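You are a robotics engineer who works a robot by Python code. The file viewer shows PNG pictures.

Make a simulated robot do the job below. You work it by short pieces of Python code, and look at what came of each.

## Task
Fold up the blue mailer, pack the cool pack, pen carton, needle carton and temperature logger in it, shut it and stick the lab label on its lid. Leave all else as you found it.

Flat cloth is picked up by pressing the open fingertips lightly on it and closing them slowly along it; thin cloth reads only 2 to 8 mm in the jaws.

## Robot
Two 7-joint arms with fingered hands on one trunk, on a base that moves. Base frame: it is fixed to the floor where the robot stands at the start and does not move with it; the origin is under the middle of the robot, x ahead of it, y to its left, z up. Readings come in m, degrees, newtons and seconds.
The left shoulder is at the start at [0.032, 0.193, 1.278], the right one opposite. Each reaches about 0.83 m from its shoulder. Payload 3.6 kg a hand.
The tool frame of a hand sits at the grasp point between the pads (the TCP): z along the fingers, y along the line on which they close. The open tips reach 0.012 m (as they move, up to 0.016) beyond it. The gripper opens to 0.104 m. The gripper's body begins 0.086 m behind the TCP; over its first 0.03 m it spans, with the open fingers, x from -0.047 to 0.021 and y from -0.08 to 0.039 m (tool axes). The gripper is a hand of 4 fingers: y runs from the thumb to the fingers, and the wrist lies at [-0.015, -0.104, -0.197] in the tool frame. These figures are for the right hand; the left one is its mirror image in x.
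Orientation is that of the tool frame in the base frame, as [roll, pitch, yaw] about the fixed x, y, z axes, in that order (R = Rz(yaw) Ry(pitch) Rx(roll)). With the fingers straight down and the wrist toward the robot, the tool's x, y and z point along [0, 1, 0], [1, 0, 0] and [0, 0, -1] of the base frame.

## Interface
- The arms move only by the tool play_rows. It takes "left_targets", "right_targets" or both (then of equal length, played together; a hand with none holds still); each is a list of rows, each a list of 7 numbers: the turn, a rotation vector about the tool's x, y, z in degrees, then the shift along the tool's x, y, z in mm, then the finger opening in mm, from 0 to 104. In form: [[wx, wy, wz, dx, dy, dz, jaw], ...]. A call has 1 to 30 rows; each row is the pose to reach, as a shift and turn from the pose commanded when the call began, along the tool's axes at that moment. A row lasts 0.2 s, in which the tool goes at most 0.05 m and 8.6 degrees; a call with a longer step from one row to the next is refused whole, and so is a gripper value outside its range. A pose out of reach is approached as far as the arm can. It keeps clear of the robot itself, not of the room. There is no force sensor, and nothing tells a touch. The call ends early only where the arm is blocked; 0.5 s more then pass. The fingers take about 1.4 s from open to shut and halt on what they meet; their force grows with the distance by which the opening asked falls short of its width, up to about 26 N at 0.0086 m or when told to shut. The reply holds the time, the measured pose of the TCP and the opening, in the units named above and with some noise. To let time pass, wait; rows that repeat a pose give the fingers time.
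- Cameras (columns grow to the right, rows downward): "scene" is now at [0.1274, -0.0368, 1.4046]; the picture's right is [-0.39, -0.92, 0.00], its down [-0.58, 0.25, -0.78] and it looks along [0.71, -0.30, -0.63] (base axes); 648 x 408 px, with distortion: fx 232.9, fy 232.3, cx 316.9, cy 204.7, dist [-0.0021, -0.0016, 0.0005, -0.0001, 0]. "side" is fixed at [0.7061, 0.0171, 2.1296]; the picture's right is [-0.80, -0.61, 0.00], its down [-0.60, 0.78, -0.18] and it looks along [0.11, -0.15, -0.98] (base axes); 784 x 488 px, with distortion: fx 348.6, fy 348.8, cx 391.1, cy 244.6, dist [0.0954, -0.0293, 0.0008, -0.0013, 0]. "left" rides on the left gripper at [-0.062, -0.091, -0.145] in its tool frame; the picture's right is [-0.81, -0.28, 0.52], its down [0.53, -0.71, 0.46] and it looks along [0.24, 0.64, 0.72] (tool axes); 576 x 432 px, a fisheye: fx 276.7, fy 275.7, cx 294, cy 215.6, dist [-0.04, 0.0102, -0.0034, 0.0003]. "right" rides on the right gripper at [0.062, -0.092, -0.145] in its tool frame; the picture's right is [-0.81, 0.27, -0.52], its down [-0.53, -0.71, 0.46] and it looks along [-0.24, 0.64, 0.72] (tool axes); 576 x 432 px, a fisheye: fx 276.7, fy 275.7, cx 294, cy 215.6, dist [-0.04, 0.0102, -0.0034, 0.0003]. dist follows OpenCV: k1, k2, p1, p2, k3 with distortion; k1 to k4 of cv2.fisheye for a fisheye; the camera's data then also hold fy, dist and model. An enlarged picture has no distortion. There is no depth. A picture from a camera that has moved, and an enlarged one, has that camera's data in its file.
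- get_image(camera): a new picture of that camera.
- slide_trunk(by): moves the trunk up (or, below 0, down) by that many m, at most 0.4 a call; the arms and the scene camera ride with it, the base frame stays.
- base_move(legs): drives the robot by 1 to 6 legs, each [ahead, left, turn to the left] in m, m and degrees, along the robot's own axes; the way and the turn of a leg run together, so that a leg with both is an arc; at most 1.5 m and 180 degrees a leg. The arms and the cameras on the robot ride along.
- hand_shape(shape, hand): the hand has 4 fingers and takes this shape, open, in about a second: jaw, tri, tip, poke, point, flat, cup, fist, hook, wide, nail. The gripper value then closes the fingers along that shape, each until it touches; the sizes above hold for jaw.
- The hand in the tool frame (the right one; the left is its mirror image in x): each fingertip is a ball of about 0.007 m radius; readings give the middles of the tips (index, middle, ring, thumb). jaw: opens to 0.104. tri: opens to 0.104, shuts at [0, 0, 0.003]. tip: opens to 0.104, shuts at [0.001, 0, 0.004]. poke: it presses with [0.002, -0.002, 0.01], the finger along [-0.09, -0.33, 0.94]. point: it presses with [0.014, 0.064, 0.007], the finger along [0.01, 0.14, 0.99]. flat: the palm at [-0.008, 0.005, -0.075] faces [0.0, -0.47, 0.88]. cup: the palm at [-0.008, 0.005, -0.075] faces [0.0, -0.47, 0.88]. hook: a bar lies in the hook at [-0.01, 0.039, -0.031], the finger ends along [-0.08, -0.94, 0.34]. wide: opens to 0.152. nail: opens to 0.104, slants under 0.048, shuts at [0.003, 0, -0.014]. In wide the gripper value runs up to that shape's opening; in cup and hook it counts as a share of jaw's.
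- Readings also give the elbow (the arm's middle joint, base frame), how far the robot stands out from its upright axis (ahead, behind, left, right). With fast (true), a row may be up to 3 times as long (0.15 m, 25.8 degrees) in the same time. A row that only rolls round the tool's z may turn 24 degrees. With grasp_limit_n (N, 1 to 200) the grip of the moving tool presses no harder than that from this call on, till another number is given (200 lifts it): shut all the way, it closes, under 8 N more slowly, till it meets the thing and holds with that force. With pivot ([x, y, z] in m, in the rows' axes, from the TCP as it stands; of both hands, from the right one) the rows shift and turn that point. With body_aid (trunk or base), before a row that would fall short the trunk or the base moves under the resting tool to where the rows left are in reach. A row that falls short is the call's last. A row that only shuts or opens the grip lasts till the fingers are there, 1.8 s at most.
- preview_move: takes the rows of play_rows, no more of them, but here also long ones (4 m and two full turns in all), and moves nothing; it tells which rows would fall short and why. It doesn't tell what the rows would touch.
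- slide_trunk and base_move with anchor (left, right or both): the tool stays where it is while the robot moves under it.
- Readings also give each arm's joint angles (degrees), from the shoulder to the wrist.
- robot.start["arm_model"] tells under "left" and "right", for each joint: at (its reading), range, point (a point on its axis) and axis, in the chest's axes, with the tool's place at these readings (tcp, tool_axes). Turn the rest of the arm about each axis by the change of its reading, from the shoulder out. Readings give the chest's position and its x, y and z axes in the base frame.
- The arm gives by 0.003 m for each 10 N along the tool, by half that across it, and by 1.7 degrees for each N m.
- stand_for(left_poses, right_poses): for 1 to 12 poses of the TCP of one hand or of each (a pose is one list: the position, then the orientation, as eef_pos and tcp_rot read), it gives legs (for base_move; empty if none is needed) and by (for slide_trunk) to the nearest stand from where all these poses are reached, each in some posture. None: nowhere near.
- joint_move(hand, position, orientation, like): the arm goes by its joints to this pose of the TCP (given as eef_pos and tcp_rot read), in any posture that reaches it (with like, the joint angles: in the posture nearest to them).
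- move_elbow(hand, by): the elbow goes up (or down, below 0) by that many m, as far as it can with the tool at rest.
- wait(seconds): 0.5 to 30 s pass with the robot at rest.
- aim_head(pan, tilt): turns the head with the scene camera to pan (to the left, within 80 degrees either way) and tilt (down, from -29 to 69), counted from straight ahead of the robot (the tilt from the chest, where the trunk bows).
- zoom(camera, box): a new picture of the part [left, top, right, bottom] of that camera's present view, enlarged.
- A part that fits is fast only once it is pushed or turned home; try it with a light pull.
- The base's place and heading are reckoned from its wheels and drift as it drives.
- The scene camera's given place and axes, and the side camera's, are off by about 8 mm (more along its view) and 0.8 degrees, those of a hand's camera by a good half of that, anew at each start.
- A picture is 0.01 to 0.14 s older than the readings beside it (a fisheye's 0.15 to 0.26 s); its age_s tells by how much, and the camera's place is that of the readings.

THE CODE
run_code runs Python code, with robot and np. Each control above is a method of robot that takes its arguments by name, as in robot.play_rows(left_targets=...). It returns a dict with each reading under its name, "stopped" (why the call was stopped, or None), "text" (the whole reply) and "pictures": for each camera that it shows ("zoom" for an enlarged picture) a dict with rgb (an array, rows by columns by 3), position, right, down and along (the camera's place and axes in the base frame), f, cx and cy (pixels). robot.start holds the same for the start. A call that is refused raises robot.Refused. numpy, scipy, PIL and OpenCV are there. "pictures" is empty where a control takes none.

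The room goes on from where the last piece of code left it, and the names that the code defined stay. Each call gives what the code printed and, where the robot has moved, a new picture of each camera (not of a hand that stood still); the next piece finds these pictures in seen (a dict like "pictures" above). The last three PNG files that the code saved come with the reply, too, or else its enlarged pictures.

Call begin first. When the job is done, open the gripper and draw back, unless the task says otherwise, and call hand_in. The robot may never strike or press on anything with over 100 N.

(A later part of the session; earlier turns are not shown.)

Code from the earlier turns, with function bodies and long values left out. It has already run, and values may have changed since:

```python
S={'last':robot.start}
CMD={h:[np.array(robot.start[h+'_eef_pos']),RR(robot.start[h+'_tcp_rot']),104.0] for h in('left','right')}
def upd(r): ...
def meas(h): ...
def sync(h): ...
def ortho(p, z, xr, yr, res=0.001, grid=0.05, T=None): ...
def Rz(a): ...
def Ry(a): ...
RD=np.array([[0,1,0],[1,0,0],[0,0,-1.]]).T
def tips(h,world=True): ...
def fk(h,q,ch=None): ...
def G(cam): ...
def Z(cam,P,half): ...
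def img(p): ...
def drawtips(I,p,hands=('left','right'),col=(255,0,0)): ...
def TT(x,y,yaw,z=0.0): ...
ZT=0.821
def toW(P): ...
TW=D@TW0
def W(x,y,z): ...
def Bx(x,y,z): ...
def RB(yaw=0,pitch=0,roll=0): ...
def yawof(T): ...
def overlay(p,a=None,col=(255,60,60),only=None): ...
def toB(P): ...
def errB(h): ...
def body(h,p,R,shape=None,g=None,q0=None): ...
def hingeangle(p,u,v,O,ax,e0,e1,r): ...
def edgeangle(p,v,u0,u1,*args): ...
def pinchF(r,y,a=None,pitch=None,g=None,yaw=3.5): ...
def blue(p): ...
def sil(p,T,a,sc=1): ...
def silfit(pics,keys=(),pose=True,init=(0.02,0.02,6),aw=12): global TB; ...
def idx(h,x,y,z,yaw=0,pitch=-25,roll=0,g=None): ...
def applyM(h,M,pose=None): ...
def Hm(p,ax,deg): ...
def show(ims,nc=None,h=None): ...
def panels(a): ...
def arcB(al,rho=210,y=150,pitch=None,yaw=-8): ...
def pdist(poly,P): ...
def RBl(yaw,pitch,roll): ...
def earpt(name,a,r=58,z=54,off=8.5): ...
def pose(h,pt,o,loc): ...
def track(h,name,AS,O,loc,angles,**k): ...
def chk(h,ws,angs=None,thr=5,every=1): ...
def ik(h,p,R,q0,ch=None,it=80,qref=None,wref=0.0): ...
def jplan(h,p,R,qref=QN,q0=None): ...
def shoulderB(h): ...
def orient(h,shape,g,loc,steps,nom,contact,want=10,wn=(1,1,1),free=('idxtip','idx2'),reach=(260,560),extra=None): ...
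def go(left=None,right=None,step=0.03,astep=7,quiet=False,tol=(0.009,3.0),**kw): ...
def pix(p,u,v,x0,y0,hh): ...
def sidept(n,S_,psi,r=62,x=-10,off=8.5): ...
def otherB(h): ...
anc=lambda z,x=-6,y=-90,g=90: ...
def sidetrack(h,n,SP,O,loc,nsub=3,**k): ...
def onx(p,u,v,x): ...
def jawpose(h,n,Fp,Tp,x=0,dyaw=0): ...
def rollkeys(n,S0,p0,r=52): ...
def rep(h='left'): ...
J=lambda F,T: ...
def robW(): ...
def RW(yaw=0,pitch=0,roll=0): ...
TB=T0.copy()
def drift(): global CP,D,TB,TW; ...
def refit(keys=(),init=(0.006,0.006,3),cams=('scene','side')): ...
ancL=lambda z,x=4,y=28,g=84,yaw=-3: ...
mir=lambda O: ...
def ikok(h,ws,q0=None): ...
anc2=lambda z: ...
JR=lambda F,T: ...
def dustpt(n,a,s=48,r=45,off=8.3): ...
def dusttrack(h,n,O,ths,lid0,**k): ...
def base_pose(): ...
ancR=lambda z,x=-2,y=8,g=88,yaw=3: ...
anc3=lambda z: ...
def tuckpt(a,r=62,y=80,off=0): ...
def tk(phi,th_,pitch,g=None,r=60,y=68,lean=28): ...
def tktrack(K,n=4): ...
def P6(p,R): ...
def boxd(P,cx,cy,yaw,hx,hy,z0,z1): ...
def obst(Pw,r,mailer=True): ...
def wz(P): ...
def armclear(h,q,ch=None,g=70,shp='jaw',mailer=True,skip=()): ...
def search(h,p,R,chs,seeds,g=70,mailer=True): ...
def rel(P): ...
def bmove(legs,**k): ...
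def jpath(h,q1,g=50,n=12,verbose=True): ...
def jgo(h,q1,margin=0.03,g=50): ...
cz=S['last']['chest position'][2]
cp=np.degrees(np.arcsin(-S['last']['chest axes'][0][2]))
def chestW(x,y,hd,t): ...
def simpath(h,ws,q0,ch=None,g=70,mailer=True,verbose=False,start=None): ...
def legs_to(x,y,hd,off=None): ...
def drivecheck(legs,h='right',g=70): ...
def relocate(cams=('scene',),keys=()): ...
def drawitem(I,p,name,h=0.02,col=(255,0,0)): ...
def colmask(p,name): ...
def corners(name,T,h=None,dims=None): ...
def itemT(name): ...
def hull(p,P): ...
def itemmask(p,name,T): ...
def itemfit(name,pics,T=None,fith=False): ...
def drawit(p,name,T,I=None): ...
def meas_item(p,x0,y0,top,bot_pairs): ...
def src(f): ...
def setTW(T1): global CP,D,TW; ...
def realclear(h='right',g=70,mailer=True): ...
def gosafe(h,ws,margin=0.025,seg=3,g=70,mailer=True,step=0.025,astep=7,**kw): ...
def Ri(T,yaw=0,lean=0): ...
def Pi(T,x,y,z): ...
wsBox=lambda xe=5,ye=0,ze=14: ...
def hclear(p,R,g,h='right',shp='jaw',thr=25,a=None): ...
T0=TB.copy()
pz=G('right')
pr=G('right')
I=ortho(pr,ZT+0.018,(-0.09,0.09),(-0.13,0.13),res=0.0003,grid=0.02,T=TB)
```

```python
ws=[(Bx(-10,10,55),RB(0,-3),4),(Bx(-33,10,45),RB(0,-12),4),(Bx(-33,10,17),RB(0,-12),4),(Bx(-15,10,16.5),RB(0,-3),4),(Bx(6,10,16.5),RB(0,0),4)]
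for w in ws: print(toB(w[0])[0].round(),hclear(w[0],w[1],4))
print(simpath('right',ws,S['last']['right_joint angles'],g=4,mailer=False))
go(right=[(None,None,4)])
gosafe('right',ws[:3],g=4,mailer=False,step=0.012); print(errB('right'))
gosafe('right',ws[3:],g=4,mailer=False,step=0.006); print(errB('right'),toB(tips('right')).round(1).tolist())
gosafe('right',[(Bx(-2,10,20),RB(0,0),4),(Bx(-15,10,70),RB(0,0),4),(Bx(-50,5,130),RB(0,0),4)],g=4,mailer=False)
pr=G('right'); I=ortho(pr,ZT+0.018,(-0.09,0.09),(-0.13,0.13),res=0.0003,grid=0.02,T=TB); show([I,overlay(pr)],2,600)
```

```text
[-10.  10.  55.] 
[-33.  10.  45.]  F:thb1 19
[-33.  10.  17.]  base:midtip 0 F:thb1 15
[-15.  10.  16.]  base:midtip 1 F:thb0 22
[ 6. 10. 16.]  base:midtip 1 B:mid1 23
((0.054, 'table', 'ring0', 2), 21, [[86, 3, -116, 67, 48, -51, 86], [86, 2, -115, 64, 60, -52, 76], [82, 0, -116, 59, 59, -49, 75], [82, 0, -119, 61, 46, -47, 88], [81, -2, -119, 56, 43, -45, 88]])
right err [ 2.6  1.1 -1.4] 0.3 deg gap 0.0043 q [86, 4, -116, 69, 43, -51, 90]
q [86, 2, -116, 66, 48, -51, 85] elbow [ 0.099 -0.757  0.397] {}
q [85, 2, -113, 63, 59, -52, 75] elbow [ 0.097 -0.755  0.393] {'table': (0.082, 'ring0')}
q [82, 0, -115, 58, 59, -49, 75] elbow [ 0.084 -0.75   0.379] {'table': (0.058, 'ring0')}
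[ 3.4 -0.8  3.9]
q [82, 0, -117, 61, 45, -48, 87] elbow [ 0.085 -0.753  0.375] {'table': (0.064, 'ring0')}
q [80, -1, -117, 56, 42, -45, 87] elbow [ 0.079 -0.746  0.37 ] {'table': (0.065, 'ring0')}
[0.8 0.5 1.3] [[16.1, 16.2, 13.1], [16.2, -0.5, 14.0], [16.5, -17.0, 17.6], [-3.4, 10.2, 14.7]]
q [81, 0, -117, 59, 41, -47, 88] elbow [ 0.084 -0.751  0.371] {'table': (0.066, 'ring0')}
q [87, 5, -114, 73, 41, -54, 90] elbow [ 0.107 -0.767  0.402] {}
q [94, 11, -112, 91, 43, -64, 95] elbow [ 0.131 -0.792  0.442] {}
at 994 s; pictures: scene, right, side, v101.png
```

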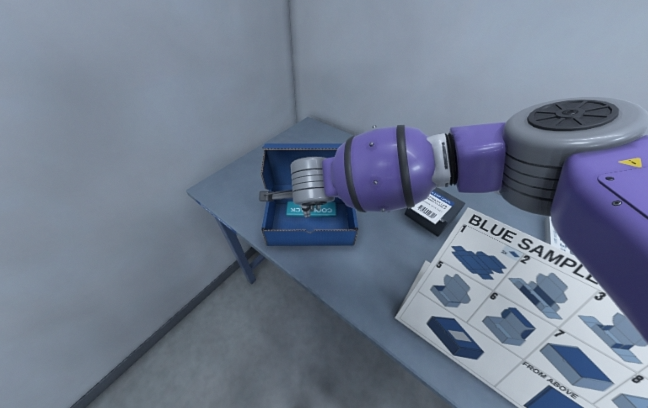

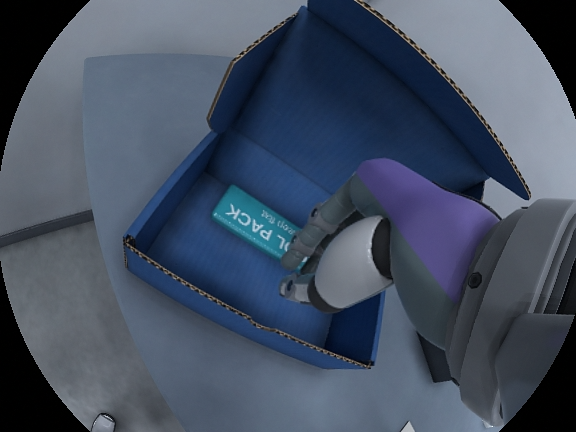

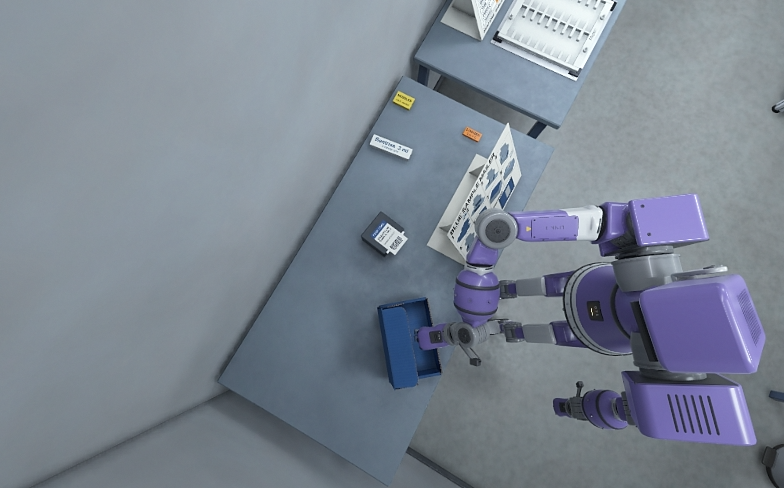

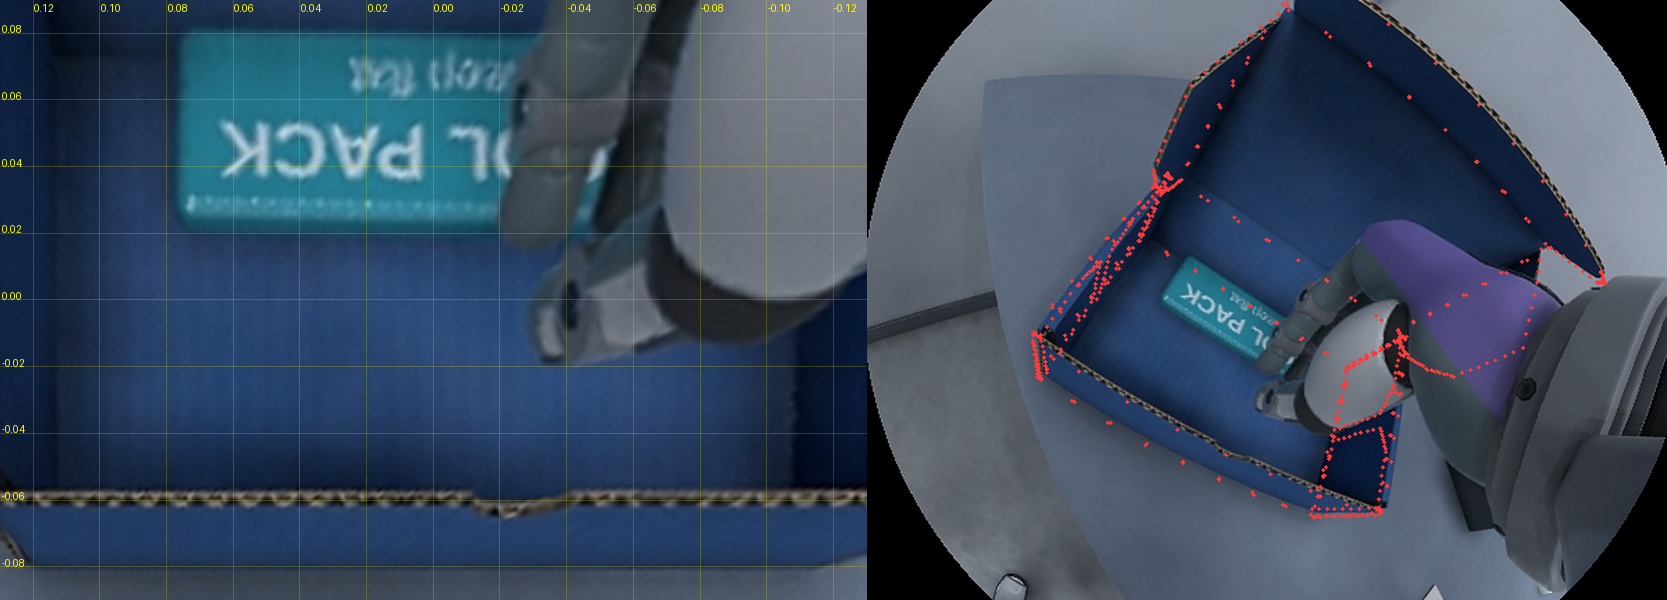

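```python
gosafe('right',[(Bx(-72,0,175),RB(0),20),(Bx(-80,-30,255),RB(3),20),(Bx(-75,-120,320),RB(12),30),(Bx(-10,-260,350),RB(28),50),(W(0.33,-0.80,ZT+0.36),RW(85),66)],g=50,mailer=False,step=0.04,astep=8,seg=5)
refit(cams=('scene','right'),init=(0.005,0.005,1.5))
qR=S['last']['right_joint angles']
def Rit(name,lean=0,yaw=0): return itemT(name)[:3,:3]@Rz(yaw)@RD@Ry(-lean)
print(toW(W(0,0,0)+Rit('pen',15)@[0,0,-1])[0].round(2))
seeds=[qR,[60,40,-60,50,60,-60,-40],[70,30,-100,40,110,-60,-60]]
chs=[(cx,cy,hd,t) for cx in(-0.10,-0.13) for cy in(-1.0,-1.08,-1.15) for hd in(15,30,45) for t in(-0.02,-0.08,-0.15)]
for lean in(0,8,16):
    res=search('right',Pi(itemT('pen'),0,0,13),Rit('pen',lean),chs,seeds,g=66)
    print('lean',lean,len(res)); seen_=set()
    for r in res:
        if r[3] in seen_: continue
        seen_.add(r[3])
        if len(seen_)<10: print(r)
```

```text
q [100, 14, -110, 100, 46, -69, 96] elbow [ 0.14  -0.806  0.472] {}
q [109, 23, -106, 110, 56, -70, 89] elbow [ 0.153 -0.851  0.521] {}
q [116, 41, -104, 114, 67, -62, 64] elbow [ 0.158 -0.953  0.549] {}
q [113, 52, -99, 88, 97, -55, 3] elbow [ 0.153 -1.007  0.529] {}
q [113, 69, -95, 83, 118, -69, -41] elbow [ 0.12  -1.094  0.511] {}
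silfit W [ 0.1642 -0.4383] yaw 38.9 {}
[-0.26 -0.03  0.97]
lean 0 15
(0.044, 'bwall', 'wrist', (-0.1, -1.15, 45, -0.15), [109, 58, -88, 54, 124, -61, -66], [0.36, -1.32, 0.26])
(0.025, 'card', 'upper', (-0.1, -1.08, 45, -0.08), [94, 62, -91, 52, 134, -56, -81], [0.35, -1.28, 0.31])
(0.01, 'card', 'upper', (-0.1, -1.0, 45, -0.08), [92, 71, -94, 53, 141, -59, -90], [0.34, -1.24, 0.32])
(0.006, 'card', 'upper', (-0.1, -1.08, 45, -0.15), [108, 67, -89, 60, 127, -62, -71], [0.35, -1.3, 0.27])
(-0.042, 'card', 'upper', (-0.1, -1.0, 45, -0.15), [107, 76, -90, 61, 131, -65, -80], [0.33, -1.26, 0.28])
lean 8 51
(0.064, 'table', 'ring0', (-0.1, -1.08, 45, -0.02), [80, 62, -91, 55, 138, -42, -90], [0.34, -1.28, 0.35])
(0.064, 'table', 'ring0', (-0.1, -1.15, 45, -0.02), [82, 52, -90, 49, 132, -42, -83], [0.35, -1.3, 0.34])
(0.064, 'table', 'ring0', (-0.1, -1.15, 45, -0.08), [95, 59, -91, 60, 124, -44, -72], [0.35, -1.33, 0.31])
(0.064, 'card', 'upper', (-0.1, -1.15, 45, -0.15), [109, 63, -89, 67, 117, -51, -63], [0.35, -1.35, 0.27])
(0.061, 'card', 'upper', (-0.1, -1.0, 45, -0.02), [78, 70, -95, 55, 149, -45, -102], [0.33, -1.24, 0.36])
(0.05, 'card', 'upper', (-0.13, -1.15, 45, -0.15), [108, 57, -87, 53, 121, -55, -70], [0.33, -1.32, 0.26])
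(0.039, 'card', 'upper', (-0.1, -1.08, 45, -0.08), [93, 68, -92, 64, 130, -45, -79], [0.34, -1.31, 0.32])
(0.028, 'card', 'upper', (-0.1, -1.08, 30, -0.15), [109, 46, -86, 53, 119, -59, -73], [0.31, -1.3, 0.26])
(0.028, 'card', 'upper', (-0.13, -1.08, 45, -0.08), [93, 62, -90, 51, 133, -51, -86], [0.32, -1.28, 0.31])
lean 16 84
(0.067, 'table', 'ring0', (-0.1, -1.0, 45, -0.02), [76, 74, -95, 66, 149, -33, -106], [0.32, -1.26, 0.37])
(0.067, 'table', 'ring0', (-0.1, -1.08, 45, -0.02), [79, 66, -92, 65, 134, -30, -90], [0.34, -1.3, 0.36])
(0.067, 'table', 'ring0', (-0.1, -1.15, 30, -0.08), [96, 37, -89, 51, 115, -42, -75], [0.31, -1.33, 0.29])
(0.067, 'table', 'ring0', (-0.1, -1.15, 30, -0.15), [110, 42, -88, 59, 110, -48, -65], [0.32, -1.34, 0.25])
(0.067, 'table', 'ring0', (-0.1, -1.15, 45, -0.02), [81, 57, -91, 61, 125, -30, -79], [0.34, -1.33, 0.35])
(0.067, 'table', 'ring0', (-0.1, -1.15, 45, -0.08), [95, 63, -93, 70, 116, -33, -67], [0.35, -1.35, 0.32])
(0.067, 'table', 'ring0', (-0.1, -1.15, 45, -0.15), [109, 67, -91, 76, 109, -41, -58], [0.35, -1.37, 0.27])
(0.067, 'table', 'ring0', (-0.13, -1.15, 45, -0.02), [80, 52, -87, 47, 130, -37, -88], [0.31, -1.3, 0.33])
(0.067, 'table', 'ring0', (-0.13, -1.15, 45, -0.08), [94, 58, -90, 58, 122, -39, -76], [0.32, -1.33, 0.31])
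at 1000 s; pictures: scene, right, side
```

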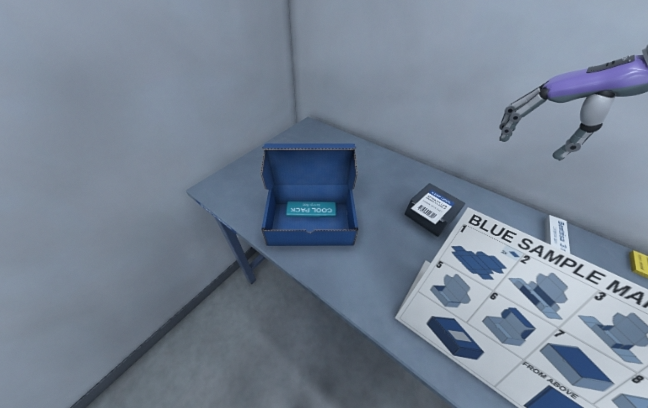

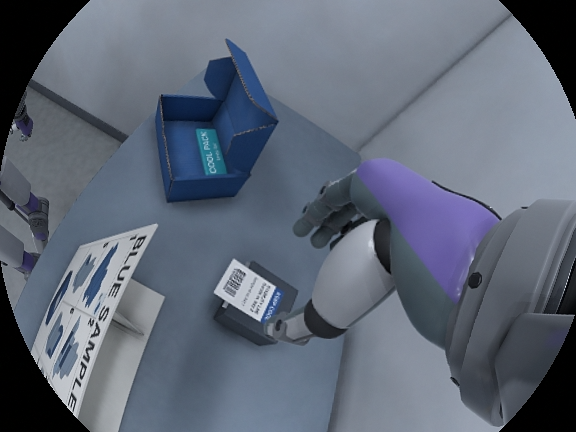

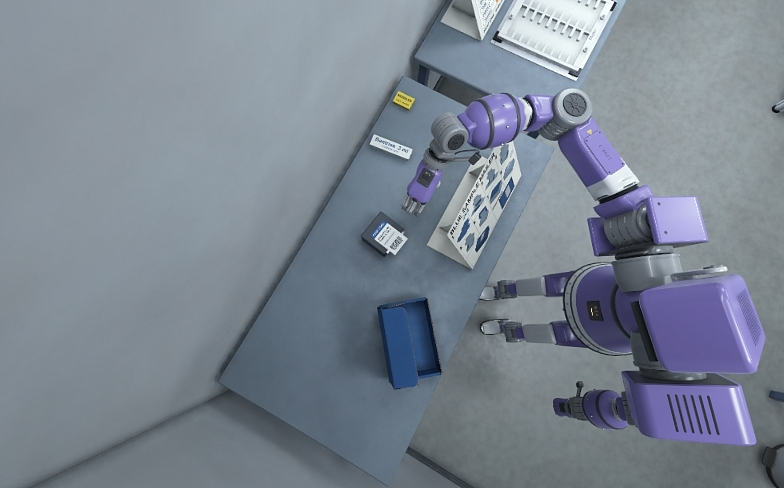

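```python
def wsPick(name,lean,z=13,dx=0):
    T=itemT(name); R=Rit(name,lean); c=toW(T[:3,3])[0]
    return [(W(c[0]-0.10,c[1]+0.04,ZT+0.33),Rit(name,lean,-8)),(W(c[0]-0.03,c[1],ZT+0.15),R),(Pi(T,0,dx,60),R),(Pi(T,0,dx,z),R)]
for cs in [(-0.11,-1.12,38,0.025),(-0.11,-1.12,38,-0.03),(-0.12,-1.12,40,-0.03),(-0.11,-1.08,40,-0.02),(-0.12,-1.15,35,-0.06),(-0.13,-1.14,42,-0.05)]:
    for lean in(10,15):
        ch=chestW(*cs); p1,R1,_,_=fk('right',qR,ch)
        r=simpath('right',wsPick('pen',lean),qR,ch=ch,g=66,start=(p1,R1,66))
        print(cs,lean,wz(p1[None])[0].round(2),None if r is None else (r[0],r[1],r[2][-1]))
I=ortho(G('side'),ZT,(-0.5,0.8),(-1.9,-0.5),res=0.0016,grid=0.1,T=TW); show([I])
```

```text
(-0.11, -1.12, 38, 0.025) 10 [ 0.49 -1.08  0.36] None
(-0.11, -1.12, 38, 0.025) 15 [ 0.49 -1.08  0.36] ((0.066, 'table', 'ring0', 3), 30, [67, 40, -85, 34, 134, -40, -99])
(-0.11, -1.12, 38, -0.03) 10 [ 0.46 -1.1   0.22] ((0.061, 'card', 'upper', 3), 36, [84, 45, -86, 42, 128, -47, -87])
(-0.11, -1.12, 38, -0.03) 15 [ 0.46 -1.1   0.22] ((0.066, 'table', 'ring0', 3), 39, [84, 49, -88, 51, 125, -39, -85])
(-0.12, -1.12, 40, -0.03) 10 [ 0.45 -1.08  0.22] ((0.053, 'card', 'upper', 3), 34, [84, 46, -86, 39, 130, -48, -89])
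(-0.12, -1.12, 40, -0.03) 15 [ 0.45 -1.08  0.22] ((0.066, 'table', 'ring0', 3), 36, [84, 50, -88, 49, 128, -39, -87])
(-0.11, -1.08, 40, -0.02) 10 [ 0.46 -1.04  0.24] ((0.059, 'card', 'upper', 3), 29, [82, 53, -90, 46, 135, -45, -92])
(-0.11, -1.08, 40, -0.02) 15 [ 0.46 -1.04  0.24] ((0.066, 'table', 'ring0', 3), 31, [81, 56, -91, 55, 133, -37, -92])
(-0.12, -1.15, 35, -0.06) 10 [ 0.44 -1.17  0.17] ((0.041, 'card', 'upper', 3), 27, [92, 33, -83, 29, 123, -53, -86])
(-0.12, -1.15, 35, -0.06) 15 [ 0.44 -1.17  0.17] ((0.047, 't2stuff', 'upper', 0), 41, [91, 39, -84, 43, 119, -45, -82])
(-0.13, -1.14, 42, -0.05) 10 [ 0.43 -1.09  0.18] ((0.05, 'card', 'upper', 3), 36, [88, 46, -86, 38, 128, -49, -86])
(-0.13, -1.14, 42, -0.05) 15 [ 0.43 -1.09  0.18] ((0.066, 'table', 'ring0', 3), 38, [88, 51, -87, 48, 126, -41, -84])
at 1000 s; pictures: v102.png
```

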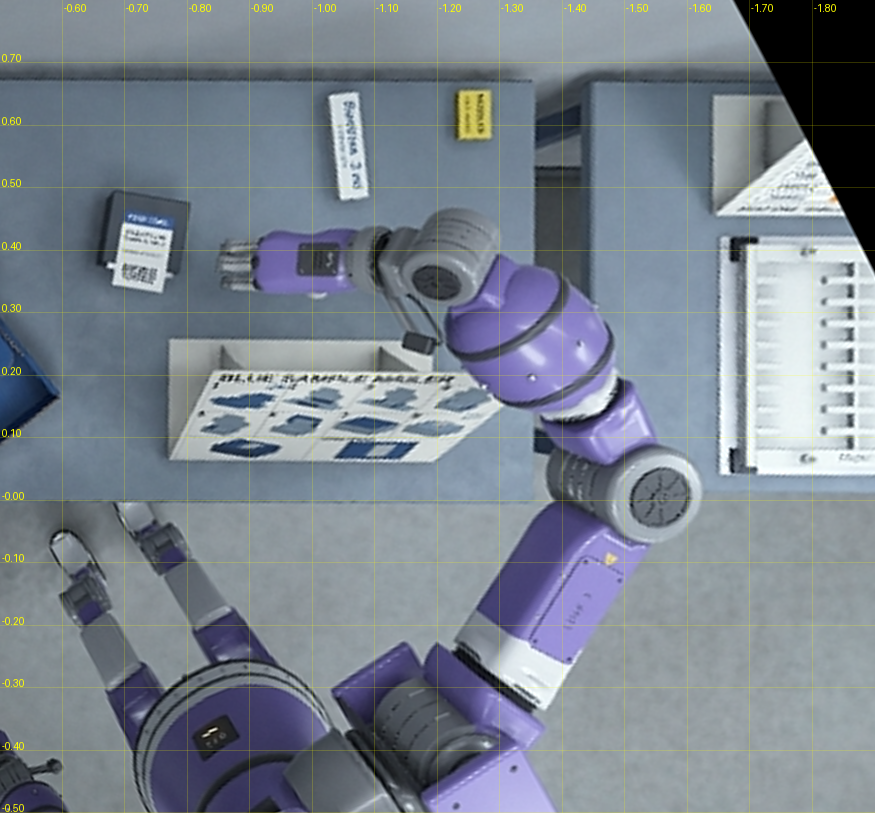

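```python
TBw=np.linalg.inv(TW)@TB
legs=legs_to(-0.135,-1.11,40); print(legs); assert drivecheck(legs,g=66)>0.04
bmove(legs)
upd(robot.aim_head(pan=-35,tilt=50))
ps=G('scene'); pr=G('right'); ims=[]
for p in(ps,pr):
    I=img(p)
    for n in('pen','needles','logger'): drawit(p,n,itemT(n),I)
    ims.append(I)
show(ims,2,600)
```

```text
[[0, 0, np.float64(7.129795735813076)], [np.float64(-0.11001263484568201), np.float64(-0.33689220490129435), 0]]
drive worst (0.135, 'card', 'thbtip', [0, 0, np.float64(7.129795735813076)], np.float64(0.0))
stopped stopped in leg 2: the robot was blocked (the scanner: something stands in the base's way); the commanded pose is now the measured one (array([-0.145, -1.083,  1.306]), np.float64(40.1))
at 1009 s; pictures: scene, right, left, side, v103.png
```

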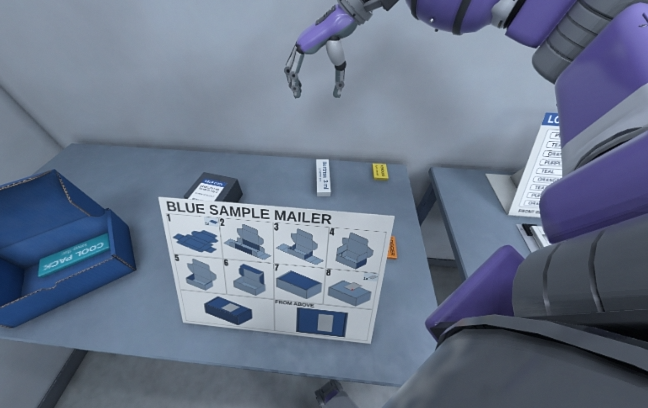

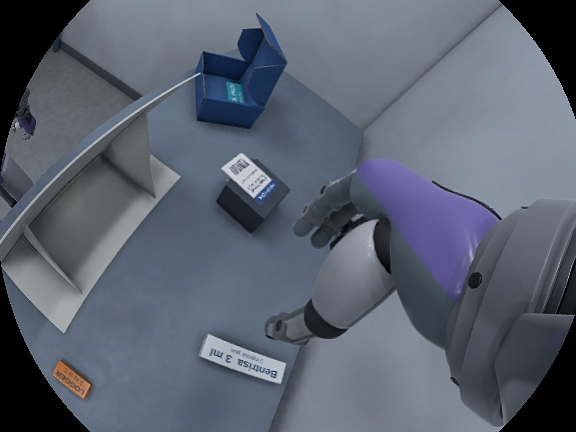

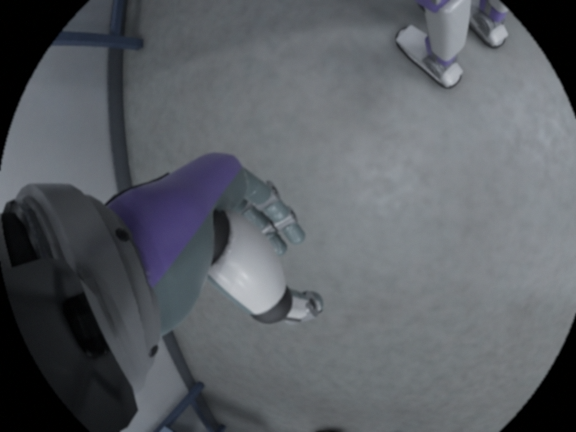

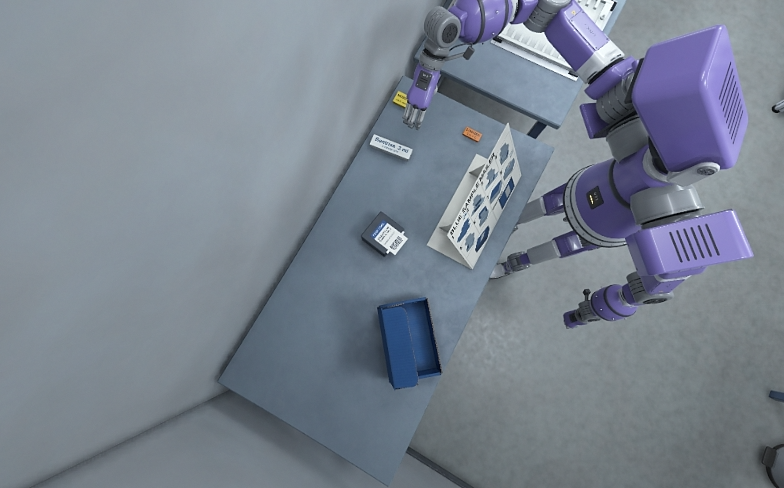

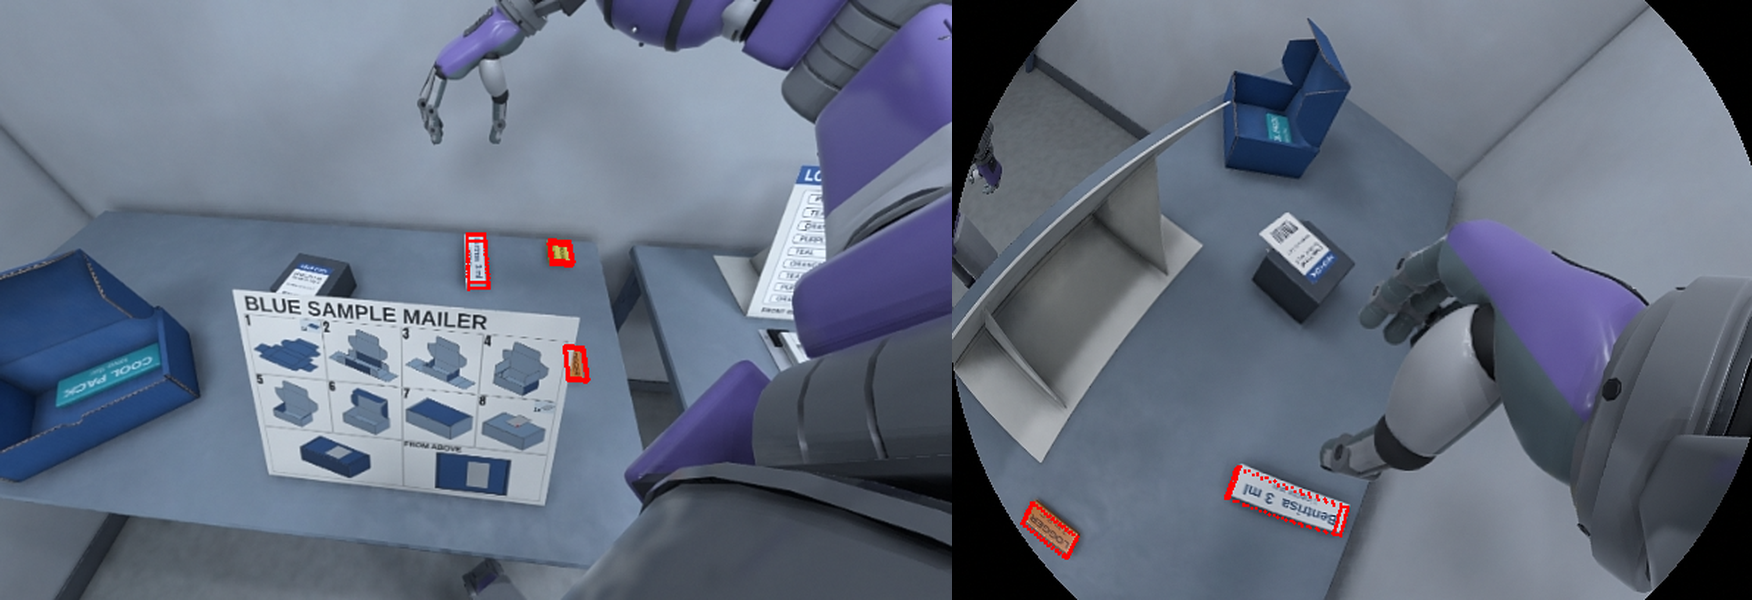

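```python
L=S['last']; print({k:v for k,v in L.items() if k not in('pictures','text')}); print(L['text'][:1500])
def chestT(t,dxy=(0,0),dh=0):
    c,h0=base_pose(); pit0=np.degrees(np.arcsin(-S['last']['chest axes'][0][2])); f=lambda pit:np.interp(pit,[8.8,15.2,19,31.3],[-0.012,0.0136,0.024,0.06])
    pit=np.interp(t,[-0.3,-0.155,-0.021,0,cz-1.2826],[42,31.3,19,15.2,cp]); hd=np.degrees(h0)
    o=c-Rz(hd)@[f(pit0),0,0]+TW[:3,:3]@[dxy[0],dxy[1],0]; c1=o+Rz(hd+dh)@[f(pit),0,0]; w=toW(c1)[0]
    return (round(w[0],3),round(w[1],3),round(hd+dh-yawof(TW),1),t)
qR=L['right_joint angles']
for t in(0,-0.025,-0.06,-0.1):
    cs=chestT(t); ch=chestW(*cs); p1,R1,_,_=fk('right',qR,ch)
    for lean in(12,16,20):
        r=simpath('right',wsPick('pen',lean),qR,ch=ch,g=66,start=(p1,R1,66))
        print(cs,lean,None if r is None else (r[0],r[1],r[2][-1]))
```

```text
{'stopped': None, 'time_s': 1008.9, 'left_eef_pos': [0.0392, -0.4506, 0.5331], 'left_tcp_rot': [-135.0, -14.2, 132.8], 'left_finger_gap': 0.0404, 'left_shape': 'jaw', 'left_fingertips': [[-0.0065, 0.0266, 0.0038], [0.011, 0.0271, 0.0037], [0.0271, 0.027, -0.0009], [0.0003, -0.0273, 0.0037]], 'left_joint angles': [-16.0, 16.8, -1.4, 38.6, 1.3, -20.0, -0.1], 'left_elbow': [0.1375, -0.5073, 1.0216], 'right_eef_pos': [0.9848, -0.4619, 1.1797], 'right_tcp_rot': [179.7, 0.0, -167.4], 'right_finger_gap': 0.0672, 'right_shape': 'jaw', 'right_fingertips': [[0.0063, 0.0398, 0.0041], [-0.0104, 0.0394, 0.0037], [-0.0267, 0.0412, -0.0004], [-0.0003, -0.0415, 0.0033]], 'right_joint angles': [112.8, 68.9, -94.6, 82.8, 117.5, -69.0, -41.0], 'right_elbow': [0.8716, -0.8079, 1.3338], 'trunk travel left (down, up)': [-0.525, 0.011], 'robot x, y, heading': [0.4157, -0.6195, 50.2], 'stands out': [0.555, 0.26, 0.432, 0.553], 'chest position': [0.4085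, -0.6231, 1.3061], 'chest axes': [[0.6298, 0.7587, -0.1666], [-0.7694, 0.6388, 0.0], [0.1064, 0.1282, 0.986]], 'head pan, tilt': [-35.0, 50.1]}
time_s: 1008.9
left_eef_pos: [0.0392, -0.4506, 0.5331]
left_tcp_rot: [-135.0, -14.2, 132.8]
left_finger_gap: 0.0404
left_shape: jaw
left_fingertips: [[-0.0065, 0.0266, 0.0038], [0.011, 0.0271, 0.0037], [0.0271, 0.027, -0.0009], [0.0003, -0.0273, 0.0037]]
left_joint angles: [-16.0, 16.8, -1.4, 38.6, 1.3, -20.0, -0.1]
left_elbow: [0.1375, -0.5073, 1.0216]
right_eef_pos: [0.9848, -0.4619, 1.1797]
right_tcp_rot: [179.7, 0.0, -167.4]
right_finger_gap: 0.0672
right_shape: jaw
right_fingertips: [[0.0063, 0.0398, 0.0041], [-0.0104, 0.0394, 0.0037], [-0.0267, 0.0412, -0.0004], [-0.0003, -0.0415, 0.0033]]
right_joint angles: [112.8, 68.9, -94.6, 82.8, 117.5, -69.0, -41.0]
right_elbow: [0.8716, -0.8079, 1.3338]
trunk travel left (down, up): [-0.525, 0.011]
robot x, y, heading: [0.4157, -0.6195, 50.2]
stands out: [0.555, 0.26, 0.432, 0.553]
chest position: [0.4085, -0.6231, 1.3061]
chest axes: [[0.6298, 0.7587, -0.1666], [-0.7694, 0.6388, 0.0], [0.1064, 0.1282, 0.986]]
head pan, tilt: [-35.0, 50.1]
(np.float64(-0.127), np.float64(-1.069), np.float64(40.1), 0) 12 ((0.044, 'card', 'upper', 3), 23, [75, 47, -88, 34, 141, -47, -102])
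(np.float64(-0.127), np.float64(-1.069), np.float64(40.1), 0) 16 ((0.055, 'card', 'upper', 3), 24, [75, 52, -89, 43, 140, -40, -102])
(np.float64(-0.127), np.float64(-1.069), np.float64(40.1), 0) 20 ((0.063, 'card', 'upper', 3), 25, [74, 55, -89, 50, 139, -33, -102])
(np.float64(-0.119), np.float64(-1.061), np.float64(40.1), -0.025) 12 ((0.049, 'card', 'upper', 3), 27, [83, 55, -91, 47, 137, -44, -95])
(np.float64(-0.119), np.float64(-1.061), np.float64(40.1), -0.025) 16 ((0.058, 'card', 'upper', 3), 28, [82, 58, -92, 54, 136, -37, -96])
(np.float64(-0.119), np.float64(-1.061), np.float64(40.1), -0.025) 20 ((0.065, 'card', 'upper', 3), 29, [82, 61, -92, 59, 135, -31, -96])
(np.float64(-0.111), np.float64(-1.055), np.float64(40.1), -0.06) 12 ((0.042, 'card', 'upper', 3), 31, [90, 62, -93, 58, 133, -43, -88])
(np.float64(-0.111), np.float64(-1.055), np.float64(40.1), -0.06) 16 ((0.047, 'card', 'upper', 3), 33, [91, 64, -94, 64, 131, -37, -88])
(np.float64(-0.111), np.float64(-1.055), np.float64(40.1), -0.06) 20 ((0.052, 'card', 'upper', 3), 35, [91, 66, -96, 68, 129, -31, -88])
(np.float64(-0.103), np.float64(-1.048), np.float64(40.1), -0.1) 12 ((0.023, 'card', 'upper', 3), 33, [99, 67, -93, 67, 127, -44, -80])
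(np.float64(-0.103), np.float64(-1.048), np.float64(40.1), -0.1) 16 ((0.029, 'card', 'upper', 3), 33, [100, 70, -95, 72, 125, -39, -80])
(np.float64(-0.103), np.float64(-1.048), np.float64(40.1), -0.1) 20 ((0.034, 'card', 'upper', 3), 33, [100, 72, -97, 76, 122, -33, -79])
at 1009 s; pictures: none, as the robot has not moved
```

```python
r=upd(robot.slide_trunk(by=-0.045)); sync('left'); sync('right'); print(r['stopped'],robW()[:2],wz(meas('right')[0][None])); realclear(g=66)
qR=S['last']['right_joint angles']; ws=wsPick('pen',16)
ws[0]=(W(0.48,-1.04,ZT+0.26),Rit('pen',10,-4))
print(simpath('right',ws,qR,g=66,start=tuple(CMD['right'])))
gosafe('right',[(w[0],w[1],68) for w in ws[:2]],g=68,margin=0.03)
pz=Z('right',Pi(itemT('pen'),0,0,15),100); T=itemT('pen')
show([ortho(pz,ZT+0.021,(-0.05,0.05),(-0.11,0.11),res=0.00025,grid=0.01,T=T),drawit(pz,'pen',T)],2,500)
```

```text
None (array([-0.12 , -1.063,  1.263]), np.float64(40.1)) [[ 0.4517 -1.0266  0.3145]]
q [81, 68, -38, 91, 101, -84, -33] elbow [ 0.298 -1.333  0.394] {}
((0.025, 'card', 'upper', 3), 35, [[71, 73, -39, 95, 96, -70, -40], [61, 68, -42, 81, 96, -57, -62], [60, 56, -43, 61, 98, -53, -79], [58, 51, -42, 52, 99, -51, -86]])
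q [70, 73, -39, 95, 96, -70, -41] elbow [ 0.282 -1.36   0.388] {}
q [60, 67, -40, 80, 96, -57, -62] elbow [ 0.282 -1.342  0.346] {'card': (0.09, 'upper')}
at 1013 s; pictures: scene, right, left, side, v104.png
```

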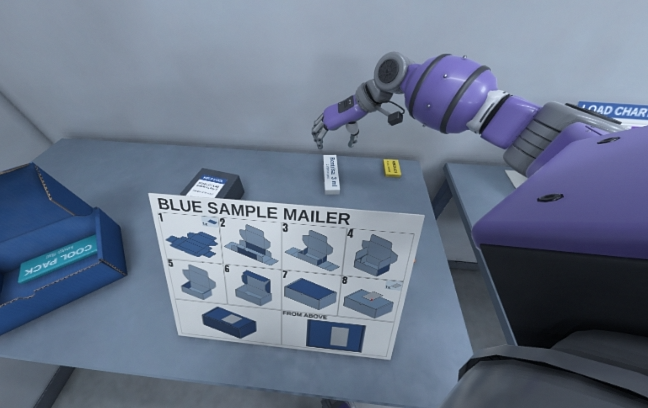

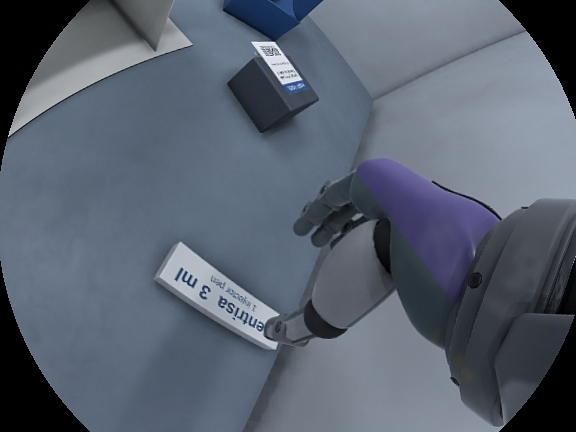

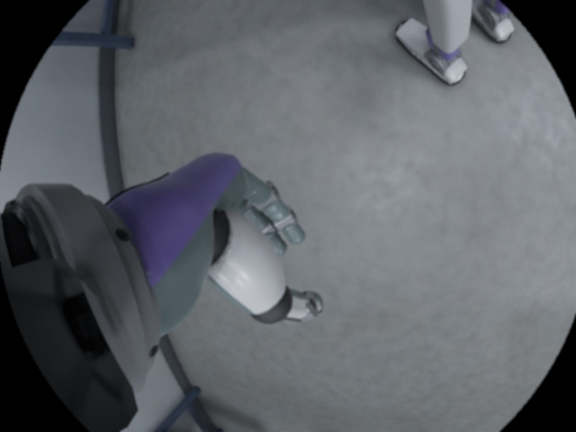

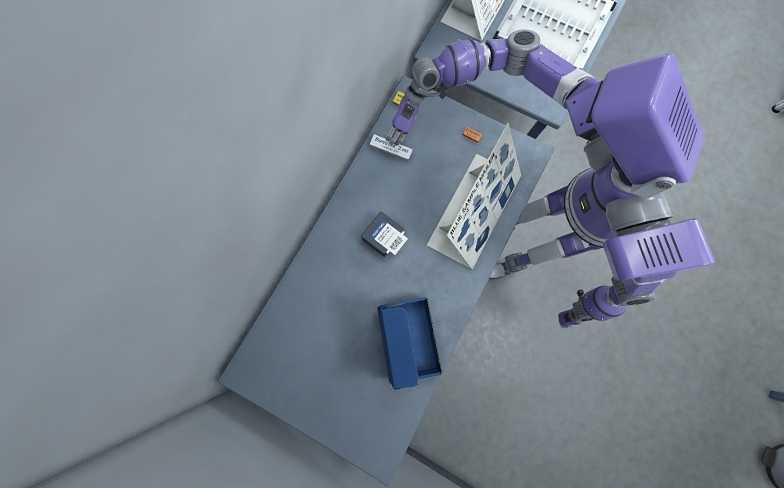

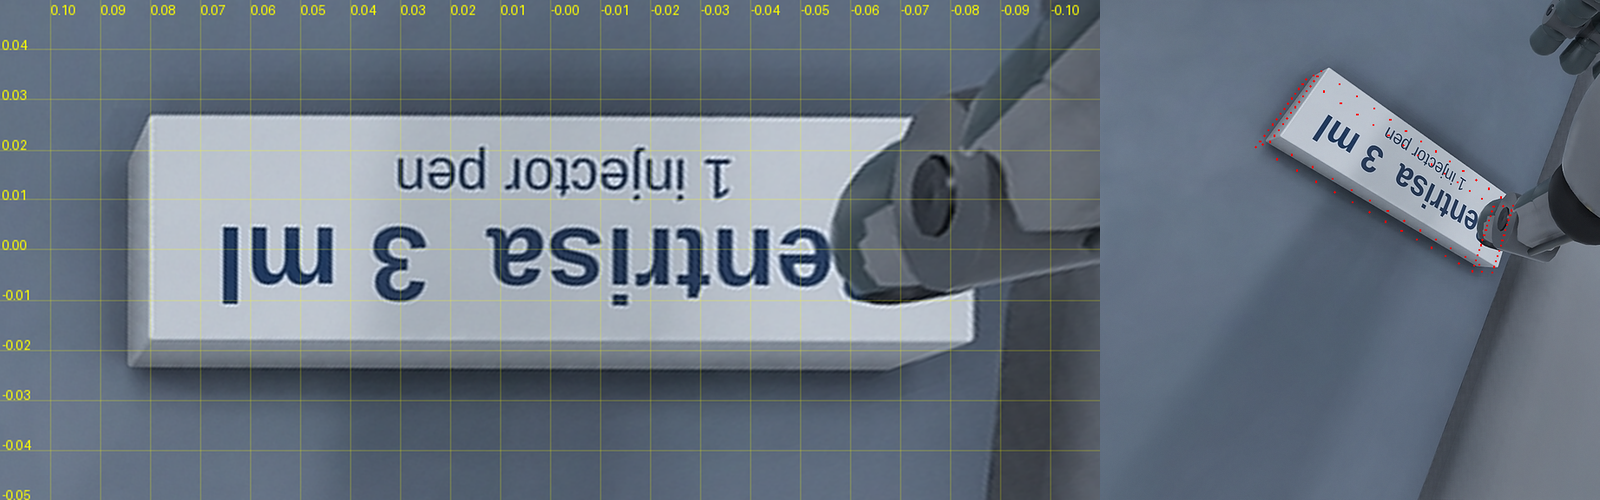

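```python
Tn=itemT('pen')@TT(0.0045,-0.0023,-0.2)
def RT(T,lean=0,yaw=0): return T[:3,:3]@Rz(yaw)@RD@Ry(-lean)
r=upd(robot.move_elbow(hand='right',by=0.07)); print(r['stopped']); realclear(g=68)
Rg=RT(Tn,16); ws=[(Pi(Tn,0,3,60),Rg,68),(Pi(Tn,0,3,16),Rg,68)]
r=simpath('right',ws,S['last']['right_joint angles'],g=68,start=tuple(CMD['right'])); print(r); assert r[0][0]>0.035
gosafe('right',ws,g=68,margin=0.03,step=0.015,seg=2)
print(errB('right'),(tips('right')-[0,0,ZT])[:,2].round(4))
pz=Z('right',meas('right')[0],130); show([drawtips(drawit(pz,'pen',Tn),pz,('right',))],1,700)
```

```text
None
q [99, 73, -95, 81, 116, -43, -68] elbow [ 0.295 -1.344  0.413] {}
((0.058, 'card', 'upper', 1), 30, [[87, 62, -92, 61, 129, -39, -86], [80, 57, -89, 53, 134, -38, -94]])
q [87, 62, -92, 61, 129, -39, -86] elbow [ 0.31  -1.296  0.368] {'card': (0.082, 'upper')}
q [79, 57, -88, 54, 133, -38, -94] elbow [ 0.308 -1.278  0.34 ] {'card': (0.057, 'upper'), 'table': (0.068, 'ring0')}
[-0.7  1.8 -1. ] [0.0089 0.0148 0.0235 0.0122]
at 1020 s; pictures: scene, right, side, v105.png
```

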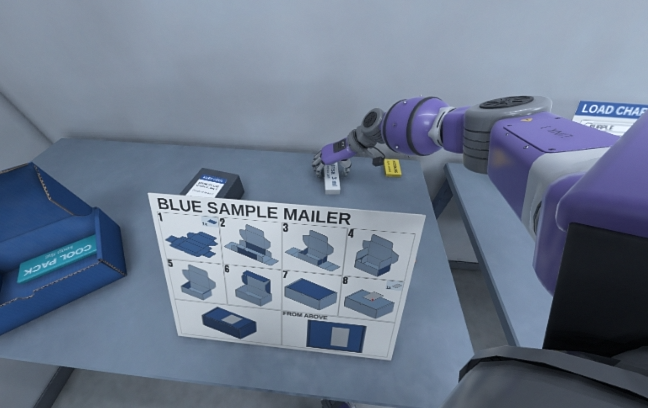

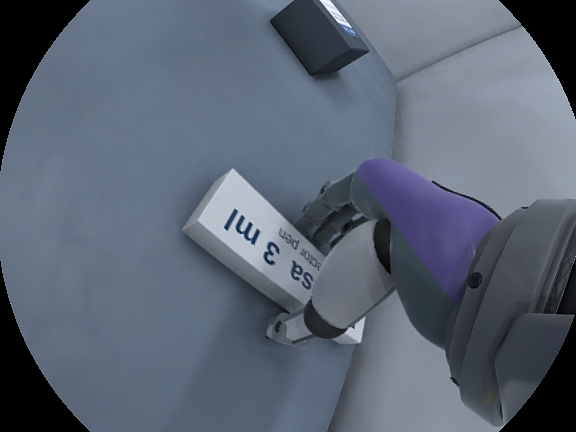

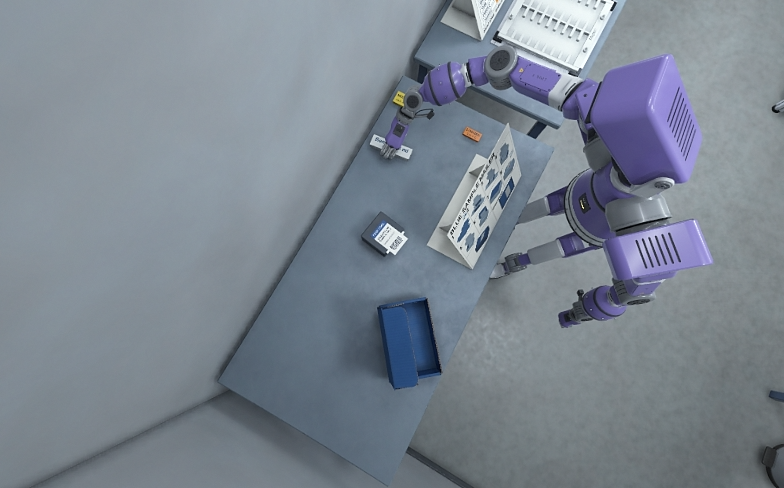

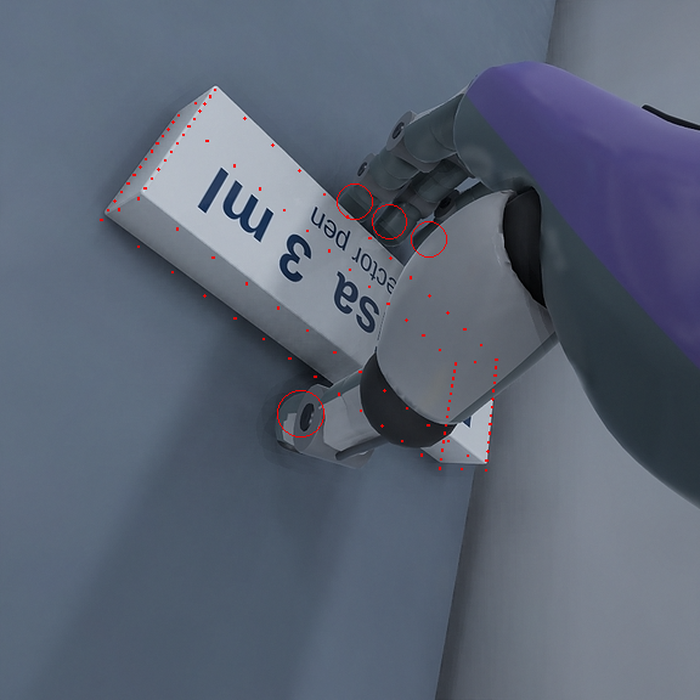

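```python
go(right=[(None,None,54)]); go(right=[(None,None,0)],grasp_limit_n=12)
pg,Rgm=meas('right'); print(S['last']['right_finger_gap'],(tips('right')-[0,0,ZT])[:,2].round(4),'TCP z',pg[2]-ZT)
HELD=dict(name='pen',dz=pg[2]-ZT,lean=16)
gosafe('right',[(Pi(Tn,0,6,56),Rg,None)],g=45,step=0.008,seg=6)
print(S['last']['right_finger_gap'])
pz=Z('right',meas('right')[0],130); show([drawtips(img(pz),pz,('right',))],1,700)
```

```text
right err [-0.6  1.7 -1.2] 0.5 deg gap 0.0516 q [79, 57, -88, 54, 133, -38, -94]
right err [-0.6  1.7 -1.1] 0.4 deg gap 0.04 q [79, 57, -88, 54, 133, -38, -94]
0.04 [0.01   0.0142 0.023  0.012 ] TCP z 0.014900000000000024
q [87, 62, -93, 62, 130, -38, -86] elbow [ 0.309 -1.298  0.368] {'card': (0.082, 'upper')}
0.0401
at 1024 s; pictures: scene, right, side, v106.png
```

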